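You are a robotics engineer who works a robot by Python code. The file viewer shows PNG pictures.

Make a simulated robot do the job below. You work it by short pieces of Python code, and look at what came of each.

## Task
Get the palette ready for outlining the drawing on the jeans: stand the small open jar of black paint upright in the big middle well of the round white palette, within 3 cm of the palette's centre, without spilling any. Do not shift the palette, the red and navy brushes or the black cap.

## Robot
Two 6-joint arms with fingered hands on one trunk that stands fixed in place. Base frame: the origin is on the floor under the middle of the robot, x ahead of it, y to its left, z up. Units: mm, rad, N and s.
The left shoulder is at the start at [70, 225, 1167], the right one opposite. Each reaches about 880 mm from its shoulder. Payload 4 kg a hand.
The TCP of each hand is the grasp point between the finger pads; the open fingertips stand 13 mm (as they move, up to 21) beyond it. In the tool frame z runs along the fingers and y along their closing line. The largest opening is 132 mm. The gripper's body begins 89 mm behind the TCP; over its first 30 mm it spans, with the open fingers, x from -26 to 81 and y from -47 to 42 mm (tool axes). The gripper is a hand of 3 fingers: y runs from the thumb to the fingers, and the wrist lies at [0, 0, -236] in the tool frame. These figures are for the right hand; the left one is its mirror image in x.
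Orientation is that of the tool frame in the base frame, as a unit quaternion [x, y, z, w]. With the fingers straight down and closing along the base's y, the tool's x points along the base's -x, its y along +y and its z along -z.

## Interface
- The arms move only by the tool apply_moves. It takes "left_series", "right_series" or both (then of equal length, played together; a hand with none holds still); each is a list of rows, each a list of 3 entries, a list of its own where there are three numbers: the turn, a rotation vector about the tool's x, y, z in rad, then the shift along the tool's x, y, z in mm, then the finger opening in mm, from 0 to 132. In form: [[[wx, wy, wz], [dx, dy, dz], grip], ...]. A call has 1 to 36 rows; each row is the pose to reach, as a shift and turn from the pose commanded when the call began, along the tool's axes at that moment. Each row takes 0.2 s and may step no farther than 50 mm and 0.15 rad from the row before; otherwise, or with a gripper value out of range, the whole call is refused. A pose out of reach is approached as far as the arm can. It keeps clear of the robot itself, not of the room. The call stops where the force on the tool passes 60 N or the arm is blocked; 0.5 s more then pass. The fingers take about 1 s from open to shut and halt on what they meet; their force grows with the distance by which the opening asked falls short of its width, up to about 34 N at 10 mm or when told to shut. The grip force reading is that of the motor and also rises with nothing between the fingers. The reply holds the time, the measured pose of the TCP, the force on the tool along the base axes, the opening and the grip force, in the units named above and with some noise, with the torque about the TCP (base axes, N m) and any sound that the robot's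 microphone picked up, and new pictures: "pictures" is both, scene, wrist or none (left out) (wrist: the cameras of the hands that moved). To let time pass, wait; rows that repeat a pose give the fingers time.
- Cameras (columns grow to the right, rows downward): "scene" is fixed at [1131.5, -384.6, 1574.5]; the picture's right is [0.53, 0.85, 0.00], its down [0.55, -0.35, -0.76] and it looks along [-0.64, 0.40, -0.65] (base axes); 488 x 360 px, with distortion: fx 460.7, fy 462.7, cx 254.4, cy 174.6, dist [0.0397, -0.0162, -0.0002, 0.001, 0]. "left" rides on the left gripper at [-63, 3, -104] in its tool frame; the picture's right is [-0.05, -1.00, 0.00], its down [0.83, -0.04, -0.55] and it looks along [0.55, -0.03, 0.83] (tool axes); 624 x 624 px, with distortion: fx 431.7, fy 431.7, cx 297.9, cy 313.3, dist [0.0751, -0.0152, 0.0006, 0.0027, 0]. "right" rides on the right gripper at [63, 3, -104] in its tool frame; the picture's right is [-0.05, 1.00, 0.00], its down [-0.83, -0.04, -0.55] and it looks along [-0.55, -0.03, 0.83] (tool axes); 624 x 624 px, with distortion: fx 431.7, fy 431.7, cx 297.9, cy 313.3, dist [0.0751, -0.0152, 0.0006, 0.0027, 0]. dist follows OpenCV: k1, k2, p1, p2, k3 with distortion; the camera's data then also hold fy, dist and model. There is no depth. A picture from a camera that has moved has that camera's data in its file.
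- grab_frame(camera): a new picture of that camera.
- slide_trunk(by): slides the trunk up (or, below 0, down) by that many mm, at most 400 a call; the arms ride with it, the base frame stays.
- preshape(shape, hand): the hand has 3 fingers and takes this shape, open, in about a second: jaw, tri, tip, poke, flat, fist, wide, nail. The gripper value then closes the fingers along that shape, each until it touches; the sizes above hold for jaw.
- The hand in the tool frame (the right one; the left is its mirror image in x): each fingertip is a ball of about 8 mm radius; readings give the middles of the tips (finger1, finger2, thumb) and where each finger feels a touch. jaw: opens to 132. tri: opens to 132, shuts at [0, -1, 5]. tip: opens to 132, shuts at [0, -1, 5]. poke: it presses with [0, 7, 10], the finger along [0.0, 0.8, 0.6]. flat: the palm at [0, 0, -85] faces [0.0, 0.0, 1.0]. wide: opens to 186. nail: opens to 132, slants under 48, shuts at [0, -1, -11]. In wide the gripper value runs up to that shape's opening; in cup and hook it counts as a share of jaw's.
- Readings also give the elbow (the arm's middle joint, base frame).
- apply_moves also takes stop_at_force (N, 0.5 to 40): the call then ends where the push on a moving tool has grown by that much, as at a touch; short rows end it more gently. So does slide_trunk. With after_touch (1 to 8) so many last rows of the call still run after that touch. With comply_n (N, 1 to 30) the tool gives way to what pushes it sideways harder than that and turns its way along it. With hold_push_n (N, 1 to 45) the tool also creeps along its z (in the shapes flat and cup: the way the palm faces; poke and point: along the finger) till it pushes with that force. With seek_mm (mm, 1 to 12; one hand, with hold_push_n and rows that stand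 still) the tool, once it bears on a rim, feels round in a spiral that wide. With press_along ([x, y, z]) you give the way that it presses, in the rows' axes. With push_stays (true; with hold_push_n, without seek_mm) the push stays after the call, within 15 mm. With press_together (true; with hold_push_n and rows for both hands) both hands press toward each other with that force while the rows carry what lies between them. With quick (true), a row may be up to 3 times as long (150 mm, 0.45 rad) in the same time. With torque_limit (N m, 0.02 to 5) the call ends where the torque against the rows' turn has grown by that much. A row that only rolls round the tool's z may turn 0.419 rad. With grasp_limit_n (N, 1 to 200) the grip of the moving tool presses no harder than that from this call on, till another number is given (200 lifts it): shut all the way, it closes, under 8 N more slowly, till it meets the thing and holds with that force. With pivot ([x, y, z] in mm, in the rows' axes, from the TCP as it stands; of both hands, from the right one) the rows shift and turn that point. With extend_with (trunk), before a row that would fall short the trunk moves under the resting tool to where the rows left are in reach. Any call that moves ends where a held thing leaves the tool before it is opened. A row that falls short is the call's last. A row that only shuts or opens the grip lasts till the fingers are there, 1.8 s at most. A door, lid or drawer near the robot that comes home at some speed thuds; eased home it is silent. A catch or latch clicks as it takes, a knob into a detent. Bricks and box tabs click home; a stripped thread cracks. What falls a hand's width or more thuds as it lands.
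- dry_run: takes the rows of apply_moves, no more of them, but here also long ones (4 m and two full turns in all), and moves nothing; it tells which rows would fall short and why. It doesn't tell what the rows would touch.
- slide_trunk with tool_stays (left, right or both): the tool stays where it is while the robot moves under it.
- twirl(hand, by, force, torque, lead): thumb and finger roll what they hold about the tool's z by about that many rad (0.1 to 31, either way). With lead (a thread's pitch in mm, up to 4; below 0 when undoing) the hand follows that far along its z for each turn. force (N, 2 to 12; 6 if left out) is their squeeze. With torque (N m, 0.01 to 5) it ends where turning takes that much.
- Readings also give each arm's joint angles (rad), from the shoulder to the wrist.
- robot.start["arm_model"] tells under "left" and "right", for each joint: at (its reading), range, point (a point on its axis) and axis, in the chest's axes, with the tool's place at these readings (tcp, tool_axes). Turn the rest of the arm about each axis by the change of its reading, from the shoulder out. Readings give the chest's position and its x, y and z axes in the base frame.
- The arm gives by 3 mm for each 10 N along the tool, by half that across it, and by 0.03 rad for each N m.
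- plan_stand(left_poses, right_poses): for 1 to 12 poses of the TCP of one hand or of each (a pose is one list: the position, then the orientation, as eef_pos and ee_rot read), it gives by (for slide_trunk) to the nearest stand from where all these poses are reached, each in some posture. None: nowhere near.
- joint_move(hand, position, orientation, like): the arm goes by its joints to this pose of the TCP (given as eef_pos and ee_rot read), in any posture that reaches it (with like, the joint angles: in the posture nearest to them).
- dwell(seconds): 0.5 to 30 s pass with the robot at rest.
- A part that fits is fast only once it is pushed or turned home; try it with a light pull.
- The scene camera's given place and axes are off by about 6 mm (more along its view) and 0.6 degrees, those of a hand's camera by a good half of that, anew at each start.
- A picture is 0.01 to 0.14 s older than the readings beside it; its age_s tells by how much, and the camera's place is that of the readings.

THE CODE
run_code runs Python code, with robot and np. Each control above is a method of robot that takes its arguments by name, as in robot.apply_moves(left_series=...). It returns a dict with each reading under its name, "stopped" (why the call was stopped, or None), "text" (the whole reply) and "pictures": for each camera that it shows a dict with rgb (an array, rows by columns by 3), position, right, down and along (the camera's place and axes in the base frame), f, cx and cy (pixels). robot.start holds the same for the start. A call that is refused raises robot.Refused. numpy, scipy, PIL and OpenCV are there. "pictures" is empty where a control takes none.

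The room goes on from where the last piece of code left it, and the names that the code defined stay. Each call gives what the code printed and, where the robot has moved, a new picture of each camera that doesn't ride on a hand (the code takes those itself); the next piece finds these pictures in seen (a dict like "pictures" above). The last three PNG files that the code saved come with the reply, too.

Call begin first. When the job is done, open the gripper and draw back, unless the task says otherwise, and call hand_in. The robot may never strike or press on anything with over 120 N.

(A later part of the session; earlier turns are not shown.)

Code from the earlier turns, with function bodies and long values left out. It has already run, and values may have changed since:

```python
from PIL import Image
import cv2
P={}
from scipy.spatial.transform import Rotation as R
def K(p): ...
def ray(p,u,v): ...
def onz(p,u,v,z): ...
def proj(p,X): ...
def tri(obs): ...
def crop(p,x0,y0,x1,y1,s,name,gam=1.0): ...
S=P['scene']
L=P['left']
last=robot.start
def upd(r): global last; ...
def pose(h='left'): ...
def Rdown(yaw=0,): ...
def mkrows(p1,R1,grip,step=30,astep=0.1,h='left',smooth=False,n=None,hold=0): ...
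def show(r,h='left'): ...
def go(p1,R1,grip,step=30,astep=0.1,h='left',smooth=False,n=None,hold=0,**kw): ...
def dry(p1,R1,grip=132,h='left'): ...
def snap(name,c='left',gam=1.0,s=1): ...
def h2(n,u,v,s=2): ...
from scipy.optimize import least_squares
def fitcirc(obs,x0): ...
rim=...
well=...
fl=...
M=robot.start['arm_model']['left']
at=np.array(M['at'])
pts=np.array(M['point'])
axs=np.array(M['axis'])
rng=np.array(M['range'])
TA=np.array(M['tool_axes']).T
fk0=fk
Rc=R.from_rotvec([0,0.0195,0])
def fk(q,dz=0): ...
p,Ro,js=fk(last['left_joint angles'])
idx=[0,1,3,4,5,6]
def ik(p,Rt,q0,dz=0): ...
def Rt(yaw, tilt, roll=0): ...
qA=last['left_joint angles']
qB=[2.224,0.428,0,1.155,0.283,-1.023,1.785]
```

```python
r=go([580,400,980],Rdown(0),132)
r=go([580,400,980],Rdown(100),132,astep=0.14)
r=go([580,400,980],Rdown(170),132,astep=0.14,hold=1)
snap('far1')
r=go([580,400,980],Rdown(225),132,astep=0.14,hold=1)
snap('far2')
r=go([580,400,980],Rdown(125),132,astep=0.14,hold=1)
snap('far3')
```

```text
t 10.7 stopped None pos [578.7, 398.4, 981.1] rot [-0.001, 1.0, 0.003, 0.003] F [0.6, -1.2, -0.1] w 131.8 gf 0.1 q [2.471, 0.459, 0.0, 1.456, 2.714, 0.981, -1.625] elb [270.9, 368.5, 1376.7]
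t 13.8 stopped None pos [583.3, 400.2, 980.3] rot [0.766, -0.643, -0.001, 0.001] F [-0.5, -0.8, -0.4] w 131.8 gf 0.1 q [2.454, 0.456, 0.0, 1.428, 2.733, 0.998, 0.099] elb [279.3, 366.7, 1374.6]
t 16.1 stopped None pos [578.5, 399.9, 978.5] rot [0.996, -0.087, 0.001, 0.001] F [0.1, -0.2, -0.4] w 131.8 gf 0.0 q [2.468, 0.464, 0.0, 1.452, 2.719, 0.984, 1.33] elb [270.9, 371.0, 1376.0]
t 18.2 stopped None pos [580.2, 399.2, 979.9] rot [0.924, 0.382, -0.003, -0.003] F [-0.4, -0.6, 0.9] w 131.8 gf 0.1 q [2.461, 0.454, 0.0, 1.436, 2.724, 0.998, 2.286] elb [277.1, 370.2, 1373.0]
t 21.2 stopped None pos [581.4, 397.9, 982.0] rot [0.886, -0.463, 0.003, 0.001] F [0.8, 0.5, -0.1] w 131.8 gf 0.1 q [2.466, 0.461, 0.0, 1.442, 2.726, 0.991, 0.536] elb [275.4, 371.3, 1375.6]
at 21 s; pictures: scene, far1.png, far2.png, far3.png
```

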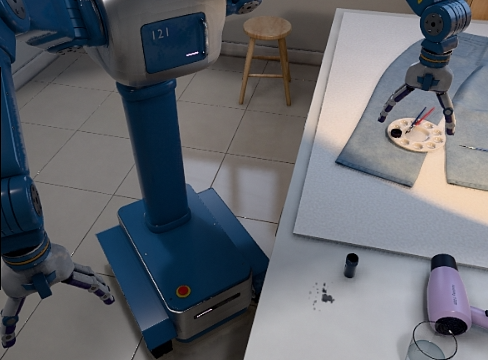

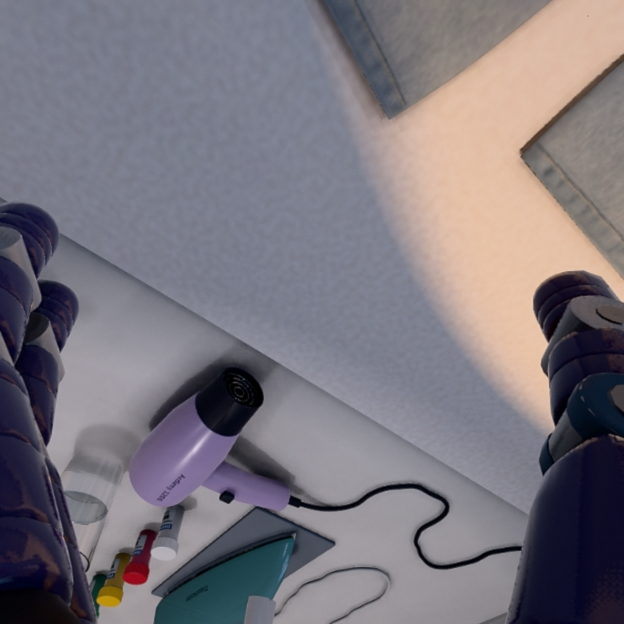

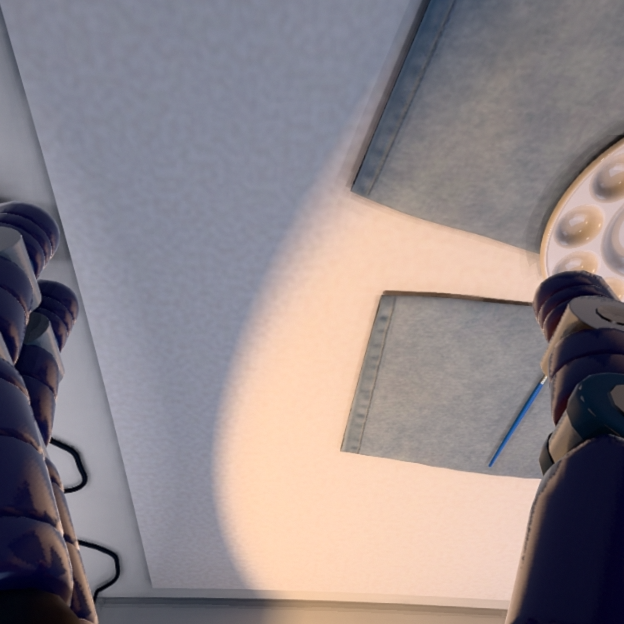

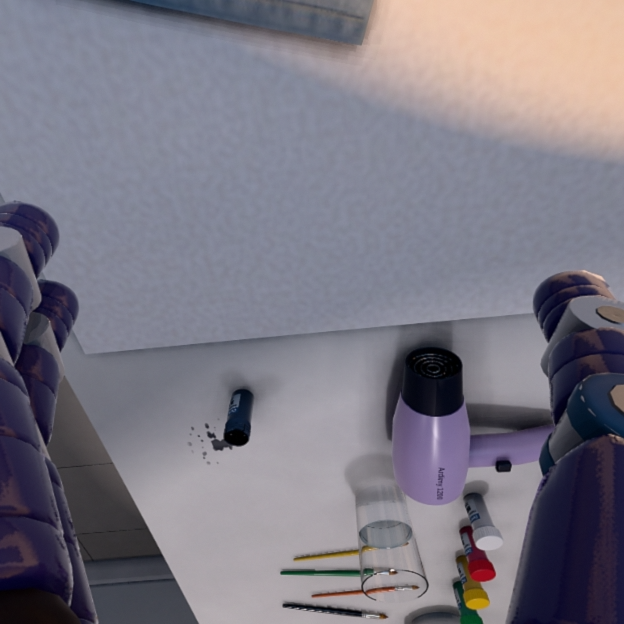

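```python
print('jar top',tri([(P['far3'],236,437),(S,352,257.3)]))
pt=np.array([580,390,990.])
q,e,m=ik(pt,Rdown(0),[2.46,0.45,0,1.44,-0.4,-0.99,1.5]);print(q.round(2).tolist(),e,m)
q0=np.array(last['left_joint angles'])
for t in np.linspace(0,1,7): print(fk(q0+(q-q0)*t)[0])
r=upd(robot.joint_move(hand='left',position=pt.tolist(),orientation=Rdown(0).as_quat().tolist(),like=q.tolist()));show(r)
dry([690,130,900],Rdown(0))
```

```text
jar top (array([703.6, 133.2, 788.6]), [2.9, 2.9])
[2.49, 0.44, 0.0, 1.46, -0.41, -1.0, 1.51] 2.9222365595547516e-13 0.47839151157284965
[581.5 398.3 980.5]
[ 664.1  475.2 1011.2]
[ 743.2  472.4 1066.2]
[ 778.8  405.9 1093.2]
[ 750.6  335.6 1069.6]
[ 671.8  323.4 1017.8]
[580. 390. 990.]
t 25.7 stopped None pos [579.8, 388.0, 991.0] rot [-0.001, 1.0, -0.003, 0.0] F [-0.5, -0.4, -0.3] w 131.8 gf 0.0 q [2.485, 0.438, 0.0, 1.454, -0.396, -1.004, 1.51] elb [272.5, 360.6, 1381.4]
every row is in reach
left fingertips at the last pose, as now bent (base frame): [[702.0, 206.0, 893.0], [678.0, 206.0, 893.0], [690.0, 57.0, 893.0]]
at 26 s; pictures: scene
```

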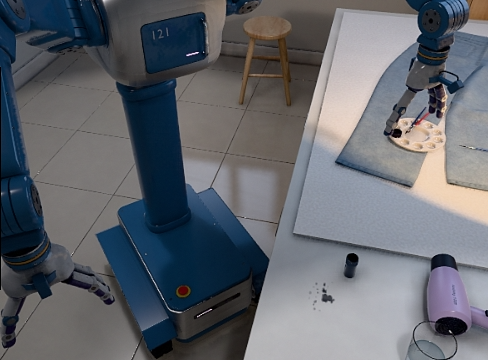

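```python
for dz in (0,-60):
    q=np.array(last['left_joint angles'])
    for pp in ([705,132,860],[705,132,785],[705,132,850],[640,260,850],[570,390,850],[500,520,850],[431,636,850],[431,636,800],[431,636,930]):
        q,e,m=ik(np.array(pp,float),Rdown(0),q,dz);print(dz,pp,q.round(2).tolist(),round(e,1),round(m,2))
r=upd(robot.slide_trunk(by=-60));show(r);print(r['right_eef_pos'],r['chest position'])
r=go([710,135,900],Rdown(0),132,hold=2)
snap('jar1',s=2,gam=0.7)
```

```text
0 [705, 132, 860] [1.83, -0.16, 0.0, 0.7, 0.04, -1.11, 1.71] 0.0 0.24
0 [705, 132, 785] [1.61, -0.15, 0.0, 0.51, 0.0, -1.09, 1.72] 0.0 0.25
0 [705, 132, 850] [1.8, -0.16, 0.0, 0.68, 0.04, -1.1, 1.71] 0.0 0.24
0 [640, 260, 850] [2.07, 0.08, 0.0, 1.26, -0.05, -0.79, 1.54] 0.0 0.48
0 [570, 390, 850] [2.22, 0.45, 0.0, 1.49, -0.41, -0.7, 1.52] 0.0 0.75
0 [500, 520, 850] [2.38, 0.91, 0.0, 1.5, -0.86, -0.84, 1.5] 0.0 0.58
0 [431, 636, 850] [2.65, 1.34, 0.0, 1.35, -1.23, -1.13, 1.33] 0.0 0.31
0 [431, 636, 800] [2.36, 1.21, 0.0, 1.29, -0.99, -0.9, 1.23] 0.0 0.61
0 [431, 636, 930] [2.97, 1.41, 0.0, 1.36, -1.37, -1.42, 1.36] 3.0 0.0
-60 [705, 132, 860] [1.94, -0.16, 0.0, 0.73, 0.06, -1.19, 1.7] 0.0 0.24
-60 [705, 132, 785] [1.79, -0.16, 0.0, 0.66, 0.03, -1.1, 1.71] 0.0 0.24
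-60 [705, 132, 850] [1.92, -0.16, 0.0, 0.73, 0.06, -1.18, 1.7] 0.0 0.24
-60 [640, 260, 850] [2.19, 0.08, 0.0, 1.28, -0.06, -0.89, 1.54] 0.0 0.48
-60 [570, 390, 850] [2.36, 0.46, 0.0, 1.52, -0.44, -0.82, 1.54] 0.0 0.61
-60 [500, 520, 850] [2.56, 0.94, 0.0, 1.53, -0.92, -0.99, 1.53] 0.0 0.41
-60 [431, 636, 850] [2.96, 1.45, 0.0, 1.37, -1.42, -1.4, 1.37] 0.0 0.01
-60 [431, 636, 800] [2.7, 1.35, 0.0, 1.35, -1.25, -1.16, 1.34] 0.0 0.27
-60 [431, 636, 930] [2.97, 1.27, 0.0, 1.31, -1.23, -1.47, 1.32] 7.4 0.0
t 27.1 stopped None pos [580.2, 389.5, 930.2] rot [0.0, 1.0, 0.0, 0.001] F [-0.1, -0.3, -0.4] w 131.8 gf 0.1 q [2.478, 0.435, 0.0, 1.452, -0.4, -0.995, 1.511] elb [276.1, 362.7, 1320.3]
[626.5, -422.8, 879.6] [21.4, -0.3, 1108.6]
t 29.7 stopped None pos [705.9, 137.3, 898.0] rot [-0.003, 1.0, 0.004, -0.014] F [0.6, 0.3, -0.3] w 131.8 gf 0.1 q [1.929, -0.15, 0.0, 0.588, 0.049, -1.349, 1.705] elb [378.3, 173.2, 1193.3]
at 30 s; pictures: scene, jar1.png
```

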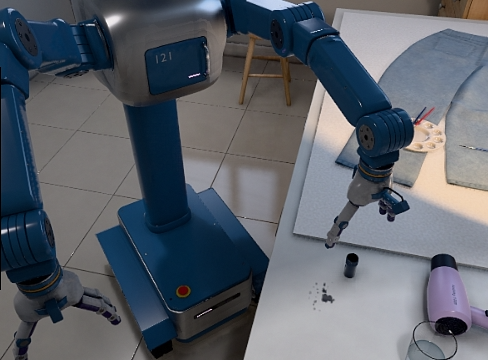

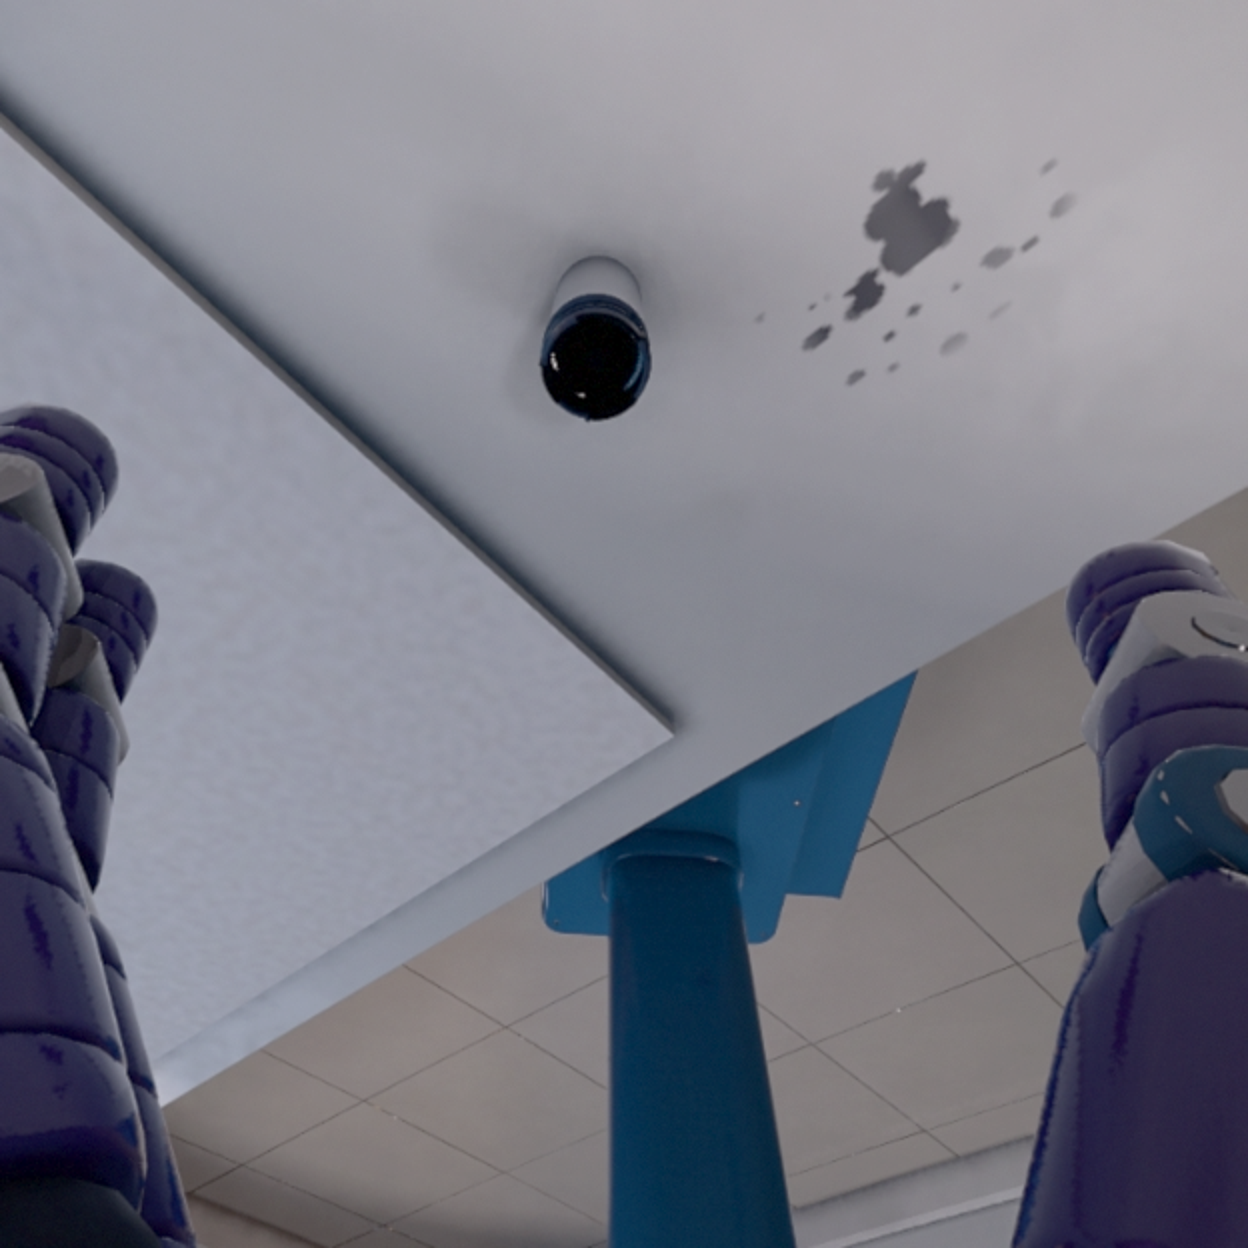

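```python
r=upd(robot.dwell(seconds=1));show(r)
snap('jar1',s=2,gam=0.7)
r=upd(robot.slide_trunk(by=60,tool_stays='left'));show(r);print(r['right_eef_pos'],r['chest position'])
r=go([690,170,870],Rdown(-60),132,step=20,hold=3)
snap('jar2',s=2,gam=0.7)
r=go([640,140,870],Rdown(-150),132,step=20,hold=3)
snap('jar3',s=2,gam=0.7)
```

```text
t 30.7 stopped None pos [707.5, 136.2, 897.0] rot [-0.003, 1.0, 0.003, -0.018] F [0.0, -0.2, -0.3] w 131.8 gf 0.1 q [1.916, -0.148, 0.0, 0.567, 0.047, -1.361, 1.705] elb [379.9, 178.4, 1188.1]
t 32.3 stopped None pos [707.3, 137.1, 897.9] rot [-0.003, 1.0, 0.003, -0.012] F [0.0, 0.2, 0.0] w 131.8 gf 0.1 q [1.845, -0.15, 0.0, 0.611, 0.038, -1.239, 1.707] elb [386.5, 174.7, 1225.5]
[625.7, -421.8, 938.2] [23.0, -0.5, 1167.4]
t 35.9 stopped None pos [691.4, 169.2, 871.1] rot [0.501, 0.865, 0.001, 0.009] F [-0.3, 0.3, -1.1] w 131.8 gf 0.0 q [1.951, -0.099, 0.0, 0.92, 0.049, -0.991, 0.588] elb [379.8, 193.4, 1257.8]
t 39.8 stopped None pos [640.9, 142.0, 867.8] rot [0.966, 0.259, 0.002, 0.0] F [0.4, -0.1, -0.4] w 131.8 gf 0.1 q [2.1, -0.187, 0.0, 1.234, 0.117, -0.838, -0.962] elb [357.8, 164.5, 1300.9]
at 40 s; pictures: scene, jar1.png, jar2.png, jar3.png
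```

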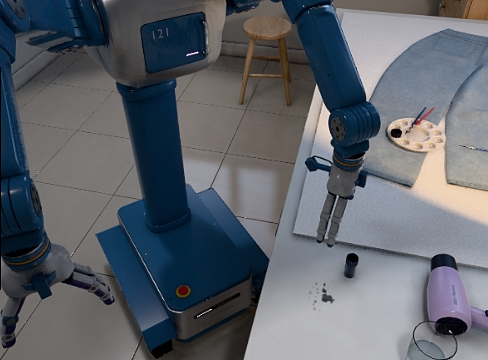

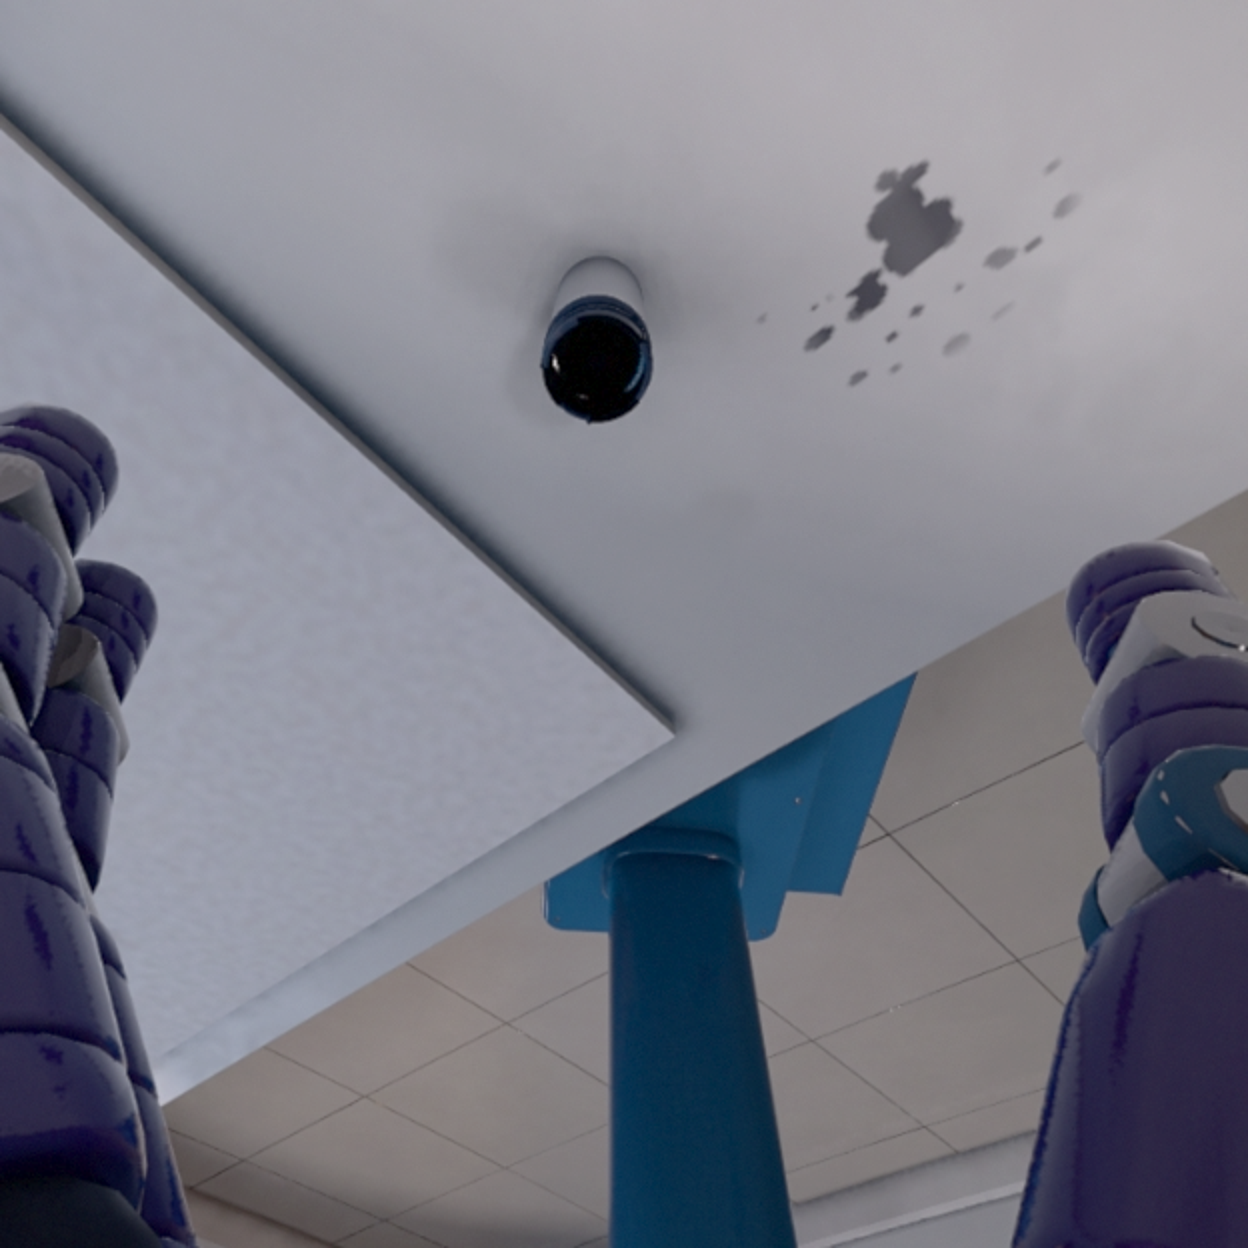

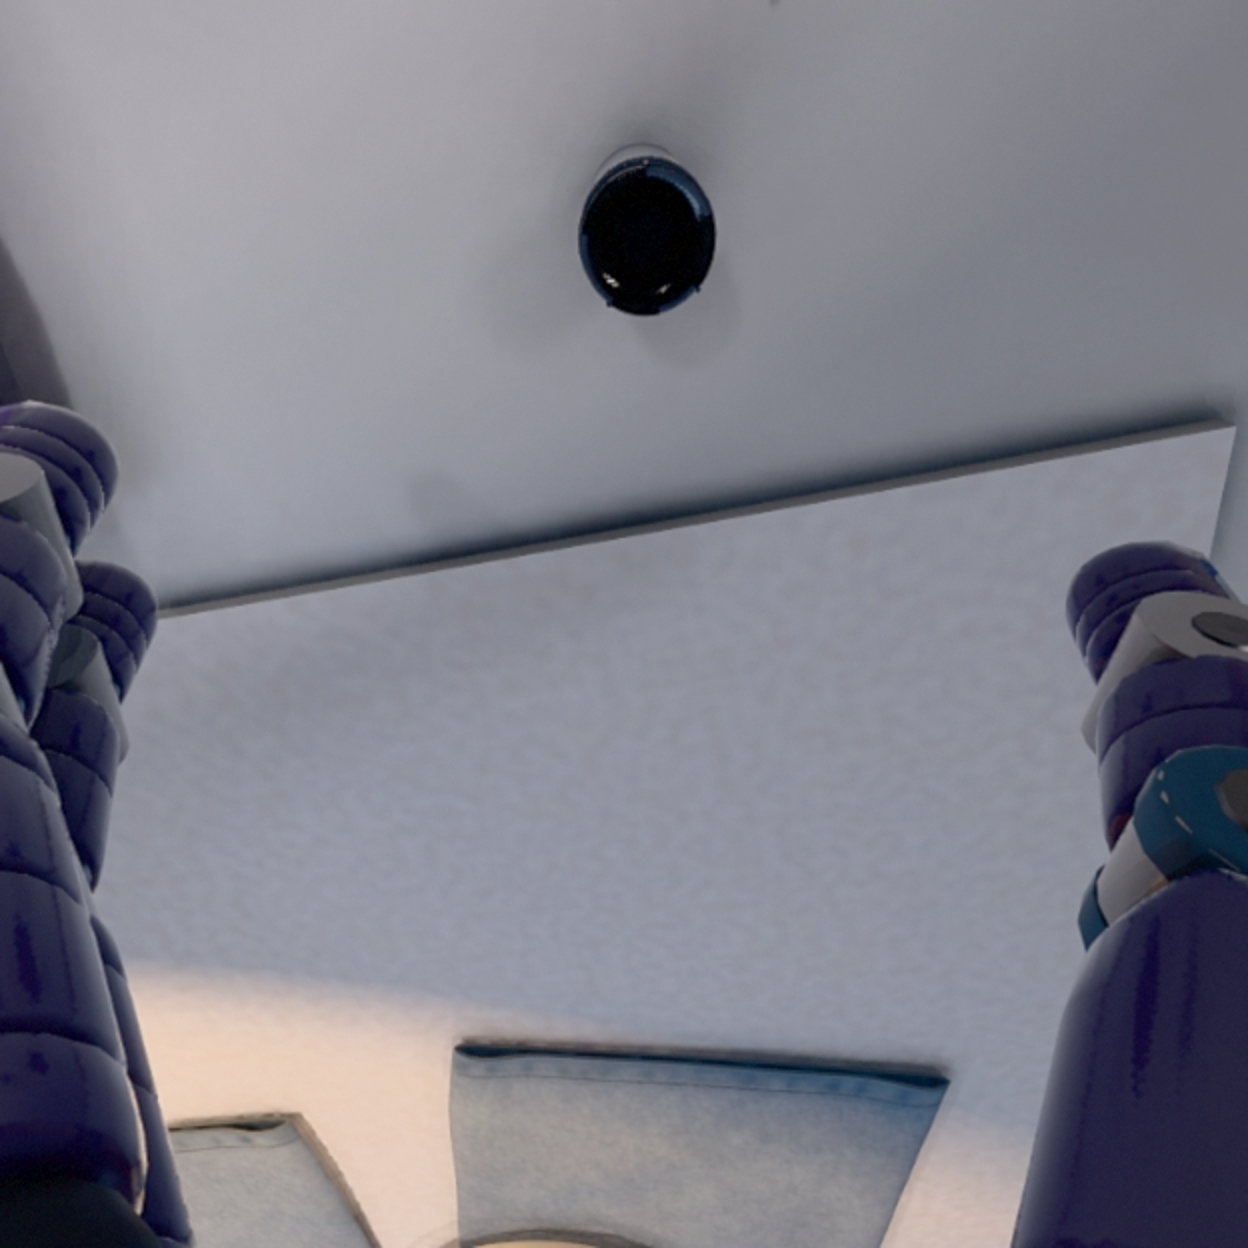

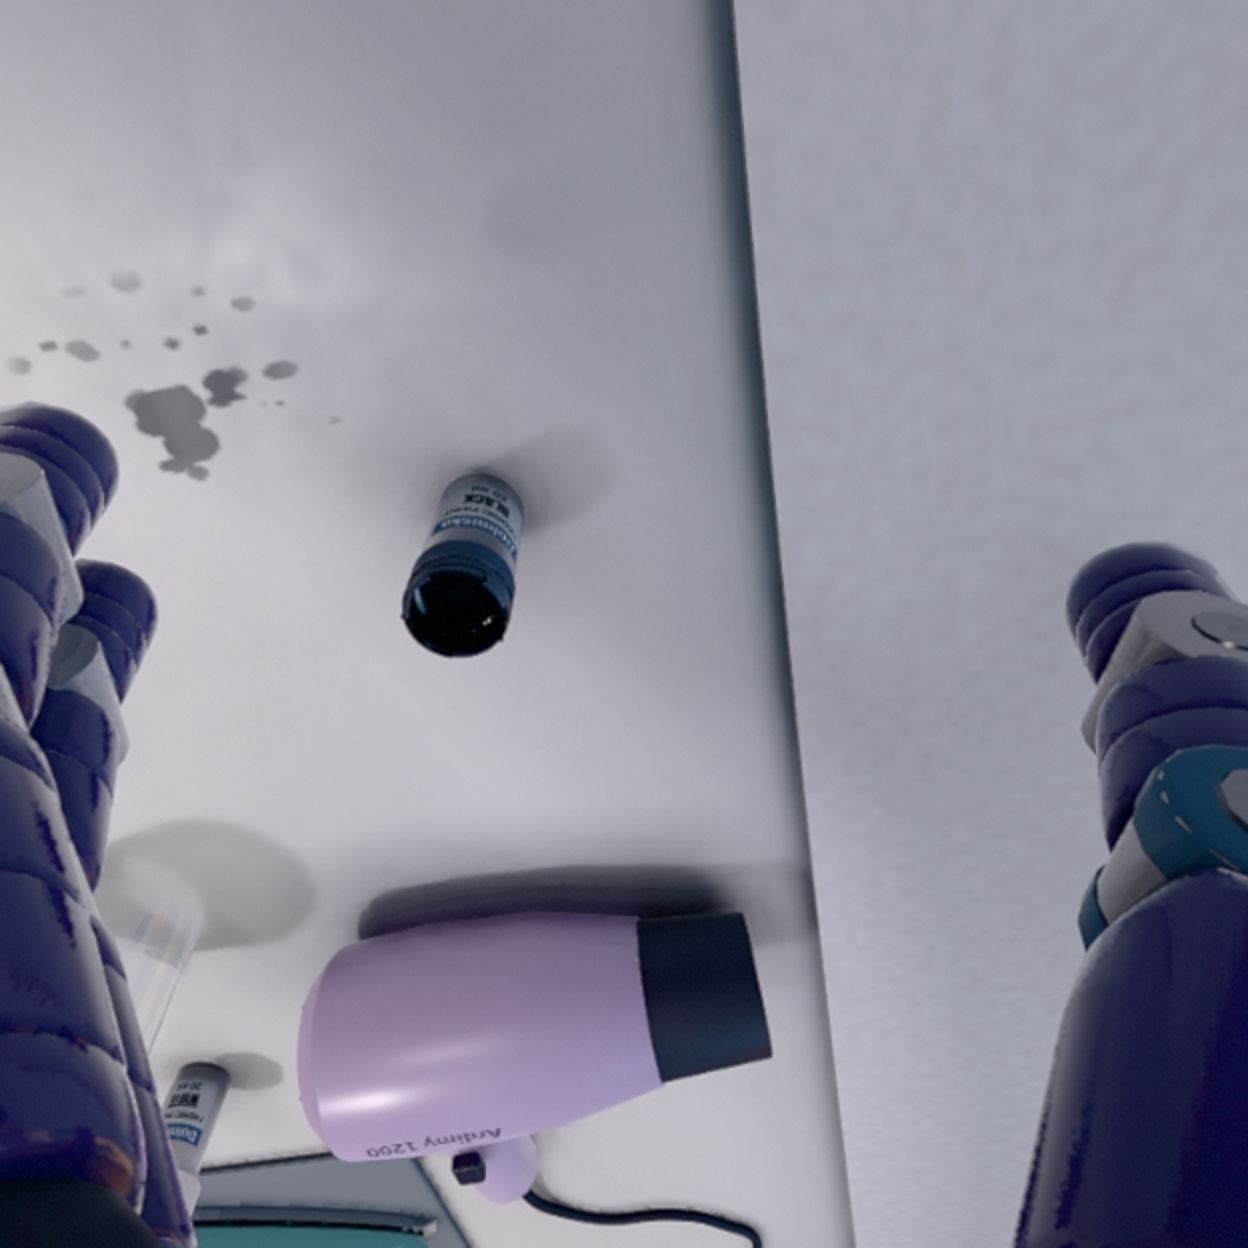

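```python
feat={
'jartop':[('jar1',597,369),('jar2',647,240),('jar3',456,612),('far3s',236,437.5)],
's1':[('jar1',819,339),('jar3',280,370)],
's2':[('jar1',762,318),('jar3',335,420),('jar2',774,2)],
's3':[('jar1',916,311),('jar3',200,330)],
's4':[('jar1',892,337),('jar3',172,343)],
's5':[('jar1',1033,245),('jar3',48,346)],
'corner':[('jar1',675,736),('jar2',1236,427),('far3s',86,353)],
'jeansA':[('jar2',950,1080),('L',421,218)],
'jeansB':[('jar2',454,1049),('far3s',361,44),('far1s',390,118),('far2s',351,190)],
'jeansC':[('jar2',299,1115),('far1s',520,152),('far2s',383,293)],
'navy':[('pal1',668,538),('pal2',709,587),('pal3',675,412),('L',72,180)],
'red':[('pal1',645,535),('pal2',677,582),('pal3',636,407),('L',58,177)],
}
def ob(n,u,v):
    if n=='L': return (L,u,v)
    if n.endswith('s'): return (P[n[:-1]],u,v)
    return h2(n,u,v)
F={k:[ob(*o) for o in v] for k,v in feat.items()}
for k,v in F.items(): print(k,tri(v))
def corr(p,c):
    A=np.stack([p['right'],p['down'],p['along']],1)
    B=A@R.from_rotvec(c[:3]).as_matrix()
    q=dict(p);q['position']=p['position']+A@c[3:];q['right'],q['down'],q['along']=B.T
    return q
keys=list(F)
def res(x):
    c=x[:6];out=[c[:3]/0.005,c[3:]/2.5]
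    for i,k in enumerate(keys):
        for p,u,v in F[k]: out.append((proj(corr(p,c),x[6+3*i:9+3*i])[0]-[u,v])/1.5)
    return np.concatenate(out)
s=least_squares(res,np.r_[np.zeros(6),np.concatenate([tri(F[k])[0] for k in keys])],loss='soft_l1',x_scale='jac')
C=s.x[:6];print('rot',np.degrees(C[:3]).round(2).tolist(),'t',C[3:],np.sqrt(np.mean(s.fun**2)))
for k,v in F.items(): print(k,tri([(corr(p,C),u,w) for p,u,w in v]))
crop(P['jar3'],180,220,290,340,9,'a.png',0.6)
crop(P['jar1'],245,115,355,225,9,'b.png',0.6)
```

```text
jartop (array([702.6, 139.2, 793.7]), [1.1, 1.5, 1.2, 1.1])
s1 (array([695.9,  74. , 737.8]), [1.4, 1.4])
s2 (array([699.8,  91.8, 738.8]), [2.1, 1.4, 1.8])
s3 (array([702.4,  48.2, 729.4]), [4.3, 4.3])
s4 (array([699.9,  52.8, 745.9]), [1.4, 1.4])
s5 (array([723.4,  21.8, 737.9]), [1.4, 1.4])
corner (array([541.4, 100. , 745.5]), [1.3, 3.2, 3.3])
jeansA (array([393.2, 351.7, 756.7]), [0.7, 0.7])
jeansB (array([579.9, 462.6, 751.1]), [0.3, 2.5, 1.1, 2.3])
jeansC (array([615.3, 556.8, 747.1]), [0.9, 1.0, 0.3])
navy (array([411.1, 602.4, 770.1]), [0.0, 0.6, 0.4, 0.6])
red (array([412.2, 611.5, 770.2]), [0.2, 0.5, 0.4, 0.9])
rot [-0.18, -0.12, -0.39] t [-0.7 -0.3  0.8] 1.0654975762965473
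jartop (array([702.8, 139.7, 795.6]), [0.2, 0.2, 0.2, 0.2])
s1 (array([696.3,  75.2, 740.5]), [0.2, 0.2])
s2 (array([700.6,  93.1, 740.9]), [0.8, 0.6, 1.2])
s3 (array([702.8,  49.7, 732. ]), [2.7, 2.7])
s4 (array([700.3,  54.4, 748.6]), [2.8, 2.8])
s5 (array([723.6,  23.9, 740.6]), [0.2, 0.2])
corner (array([543. , 100.8, 747.7]), [0.5, 1.1, 1.1])
jeansA (array([391.8, 353.3, 755.1]), [0.5, 0.5])
jeansB (array([580.2, 460.3, 753.9]), [0.8, 0.5, 0.9, 0.8])
jeansC (array([615.4, 553.1, 750.8]), [0.5, 0.4, 0.9])
navy (array([410. , 604. , 770.1]), [0.2, 0.2, 0.4, 0.5])
red (array([411.1, 613.1, 770.3]), [0.1, 0.2, 0.1, 0.1])
at 40 s; pictures: a.png, b.png
```

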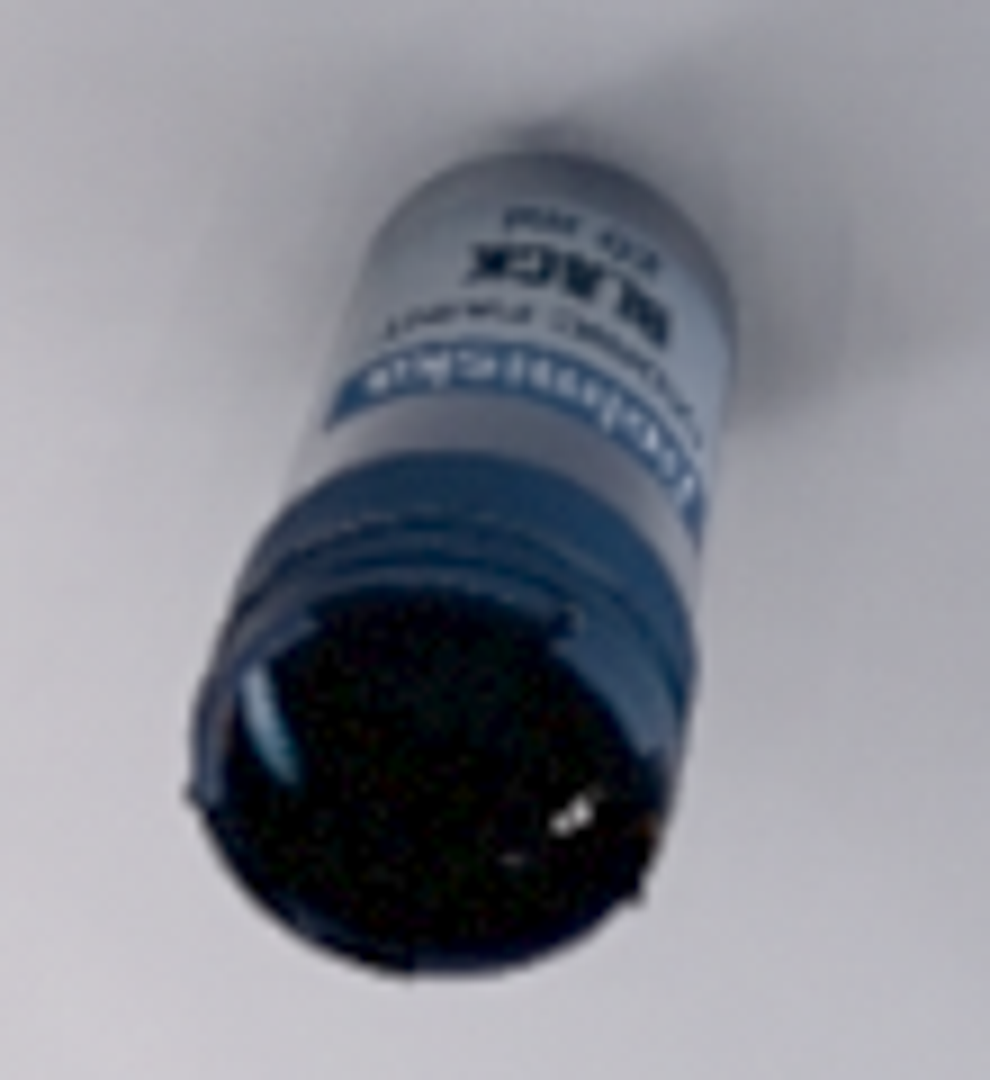

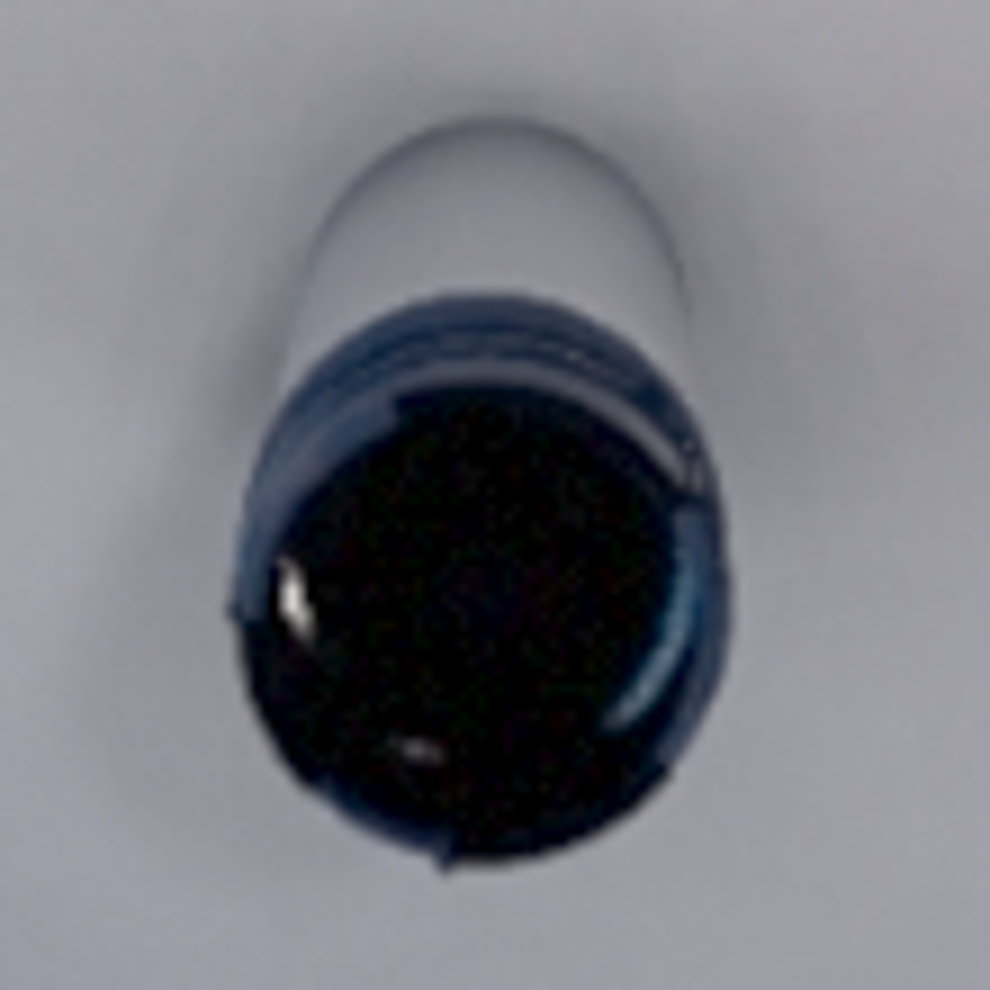

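```python
def cc(obs): return [(corr(p,C),u,v) for p,u,v in obs]
print('rim',fitcirc(cc(rim),[430,630,755,85]));print('well top',fitcirc(cc(well),[430,630,755,40]));print('floor',fitcirc(cc(fl),[430,630,755,30]))
print('red ferr',tri(cc([h2('pal1',525,563),h2('pal2',510,618),h2('pal3',446,455)])))
def circ(c,rad,z,n=60):
    a=np.linspace(0,2*np.pi,n);return np.stack([c[0]+rad*np.cos(a),c[1]+rad*np.sin(a),np.full(n,z)],1)
def overlay(p,curves,name,box=None,s=2,gam=0.7,cal=True):
    q=corr(p,C) if cal else p
    H,W=p['rgb'].shape[:2]
    x0,y0,x1,y1=box or (0,0,W,H)
    a=(255*(p['rgb'][y0:y1,x0:x1]/255.)**gam).astype(np.uint8)
    a=cv2.resize(a,None,fx=s,fy=s,interpolation=cv2.INTER_CUBIC)
    for X,col in curves:
        uv=(proj(q,X)-[x0,y0]+.5)*s-.5
        cv2.polylines(a,[np.round(uv*8).astype(np.int32)],False,col,1,cv2.LINE_AA,3)
    Image.fromarray(a).save(name)
J=np.array([702.8,139.7])
overlay(P['jar3'],[(circ(J,12.5,795.6),(0,255,0)),(circ(J,12.5,741),(255,0,0))],'a.png',(180,220,290,340),7)
YAW=-162
r=go([641,142,868],Rdown(YAW),24,hold=5);print(r['left_fingertips'])
snap('jaw24',gam=0.7)
r=go([641,142,868],Rdown(YAW),60,hold=3);print(r['left_fingertips'])
snap('jaw60',gam=0.7)
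```

```text
rim (array([423.4, 635.9, 763.9,  84.9]), np.float64(1.4404961831820344))
well top (array([423.9, 636.2, 766. ,  41.4]), np.float64(0.4964828903823957))
floor (array([424.4, 636. , 759.3,  30.5]), np.float64(0.47396278990223095))
red ferr (array([395.8, 658.8, 769.3]), [0.2, 0.1, 0.2])
t 41.9 stopped None pos [639.7, 139.3, 869.7] rot [0.987, 0.158, -0.002, -0.001] F [0.1, 1.2, 0.3] w 25.1 gf 0.2 q [2.096, -0.187, 0.0, 1.225, 0.119, -0.852, -1.171] elb [357.8, 164.5, 1300.9]
[[-12.8, 17.9, 5.0], [12.6, 17.7, 5.3], [-0.1, -21.9, 3.3]]
t 42.8 stopped None pos [641.1, 143.4, 867.9] rot [0.988, 0.154, 0.002, 0.0] F [-0.2, -0.5, -0.5] w 60.4 gf 0.1 q [2.093, -0.18, 0.0, 1.227, 0.117, -0.843, -1.183] elb [360.4, 169.9, 1300.2]
[[-11.8, 37.9, 4.6], [11.6, 38.1, 4.8], [-0.9, -39.1, 3.5]]
at 43 s; pictures: scene, a.png, jaw24.png, jaw60.png
```

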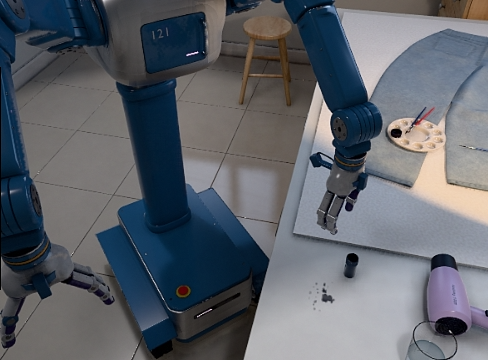

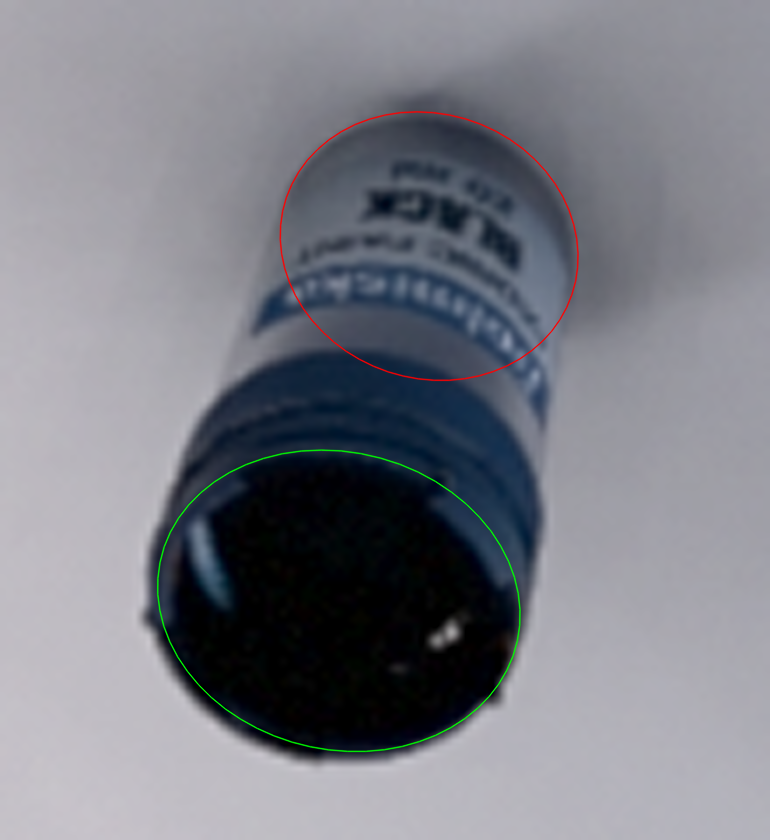

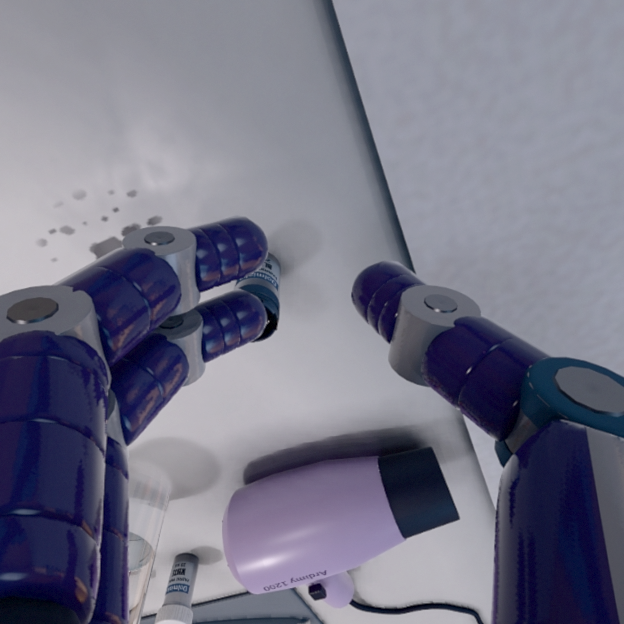

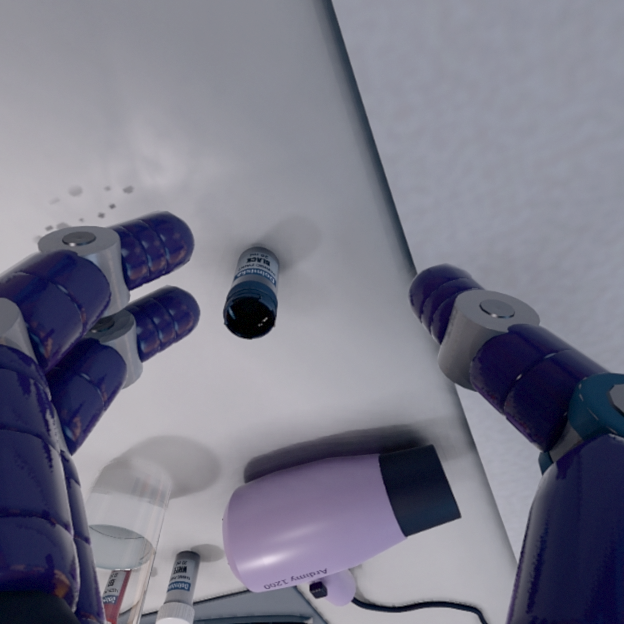

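```python
RG=Rdown(YAW)
G=np.r_[J,779.5]-RG.apply([0,0.8,0])
print(G)
r=go([G[0],G[1],860],RG,60,step=15,smooth=True,hold=3)
r=go([G[0],G[1],825],RG,60,step=10,smooth=True,hold=4)
p=snap('j4',gam=0.7)
print(r['left_fingertips'])
overlay(p,[(circ(J,12.5,795.6),(0,255,0)),(circ(J,12.5,741),(255,0,0))],'a.png',(150,100,480,400),3)
```

```text
[702.6 140.5 779.5]
t 45.2 stopped None pos [703.0, 140.2, 860.6] rot [0.988, 0.155, -0.005, 0.001] F [-0.4, 1.0, -0.3] w 60.4 gf 0.0 q [1.819, -0.143, 0.0, 0.682, 0.038, -1.126, -1.136] elb [386.0, 177.3, 1217.1]
t 47.7 stopped None pos [703.4, 141.4, 823.7] rot [0.988, 0.157, -0.003, -0.002] F [0.7, -0.3, 0.1] w 60.4 gf 0.0 q [1.733, -0.143, 0.0, 0.623, 0.021, -1.096, -1.124] elb [390.8, 178.7, 1190.9]
[[-11.8, 37.9, 4.6], [11.6, 38.1, 4.8], [-0.9, -39.1, 3.5]]
at 48 s; pictures: scene, j4.png, a.png
```

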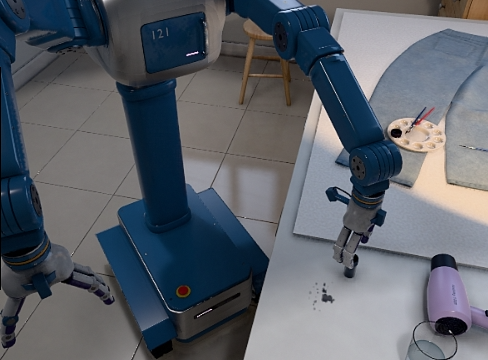

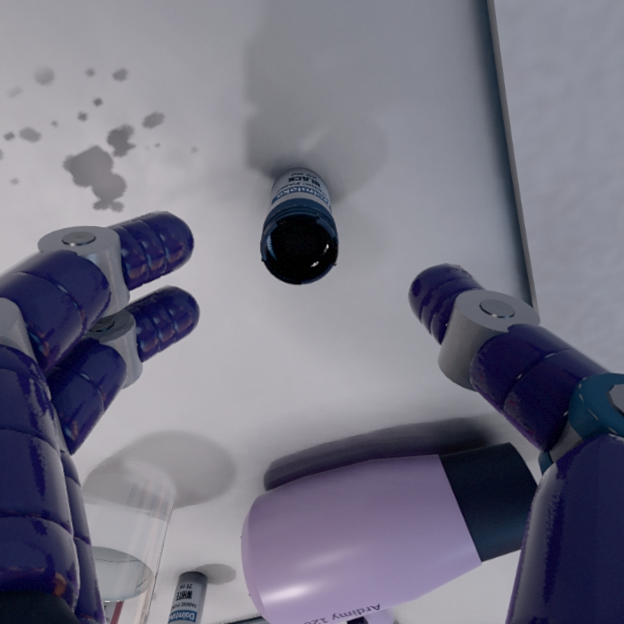

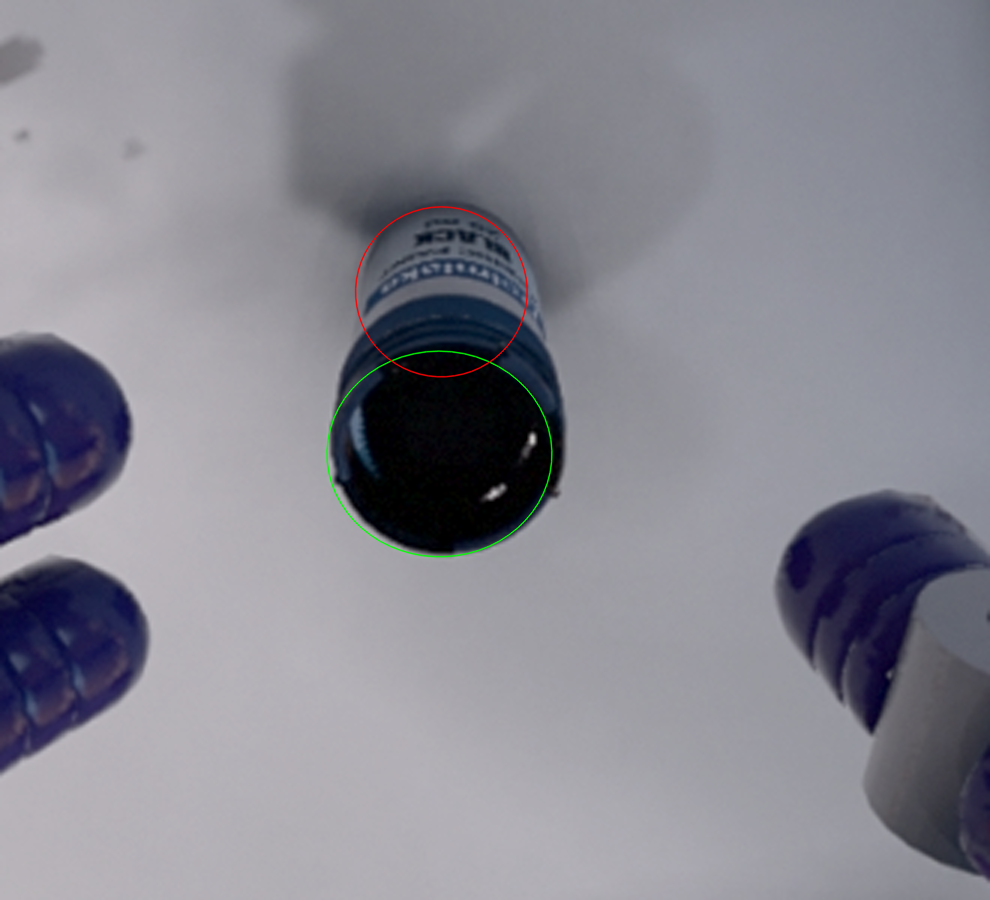

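```python
r=go(G,RG,60,step=6,stop_at_force=4,hold=2)
p0,R0=pose()
def still(grip,n=4,**kw):
    r=upd(robot.apply_moves(left_series=[[[0,0,0],[0,0,0],grip]]*n,**kw));show(r);print(r['left_fingertips']);return r
r=still(40)
p=snap('j5',gam=0.7)
def tipcurves(p):
    p0,R0=pose();q=corr(p,C);out=[]
    for t in last['left_fingertips']:
        X=p0+R0.apply(t);d=X-q['position'];d/=np.linalg.norm(d)
        a=np.cross(d,[0,0,1.]);a/=np.linalg.norm(a);b=np.cross(d,a)
        an=np.linspace(0,2*np.pi,40)[:,None]
        out.append((X+8*(np.cos(an)*a+np.sin(an)*b),(255,255,0)))
    return out
overlay(p,[(circ(J,12.5,795.6),(0,255,0)),(circ(J,12.5,741),(255,0,0))]+tipcurves(p),'a.png',(160,160,460,440),4)
p0,R0=pose();print('jar in tool',R0.inv().apply(np.r_[J,775]-p0))
```

```text
t 49.9 stopped None pos [700.7, 140.2, 805.0] rot [0.988, 0.157, -0.003, -0.002] F [1.0, 0.0, 0.8] w 60.4 gf 0.0 q [1.7, -0.141, 0.0, 0.625, 0.017, -1.061, -1.121] elb [388.9, 180.1, 1178.9]
t 52.2 stopped None pos [698.9, 141.5, 801.3] rot [0.988, 0.157, -0.004, -0.002] F [-0.5, -0.6, -0.4] w 39.5 gf 0.0 q [1.698, -0.141, 0.0, 0.627, 0.016, -1.056, -1.122] elb [392.7, 180.3, 1178.9]
[[-12.4, 28.0, 5.1], [12.3, 28.7, 4.7], [0.4, -29.4, 3.9]]
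jar in tool [ 3.3  3.1 26.3]
at 52 s; pictures: scene, j5.png, a.png
```

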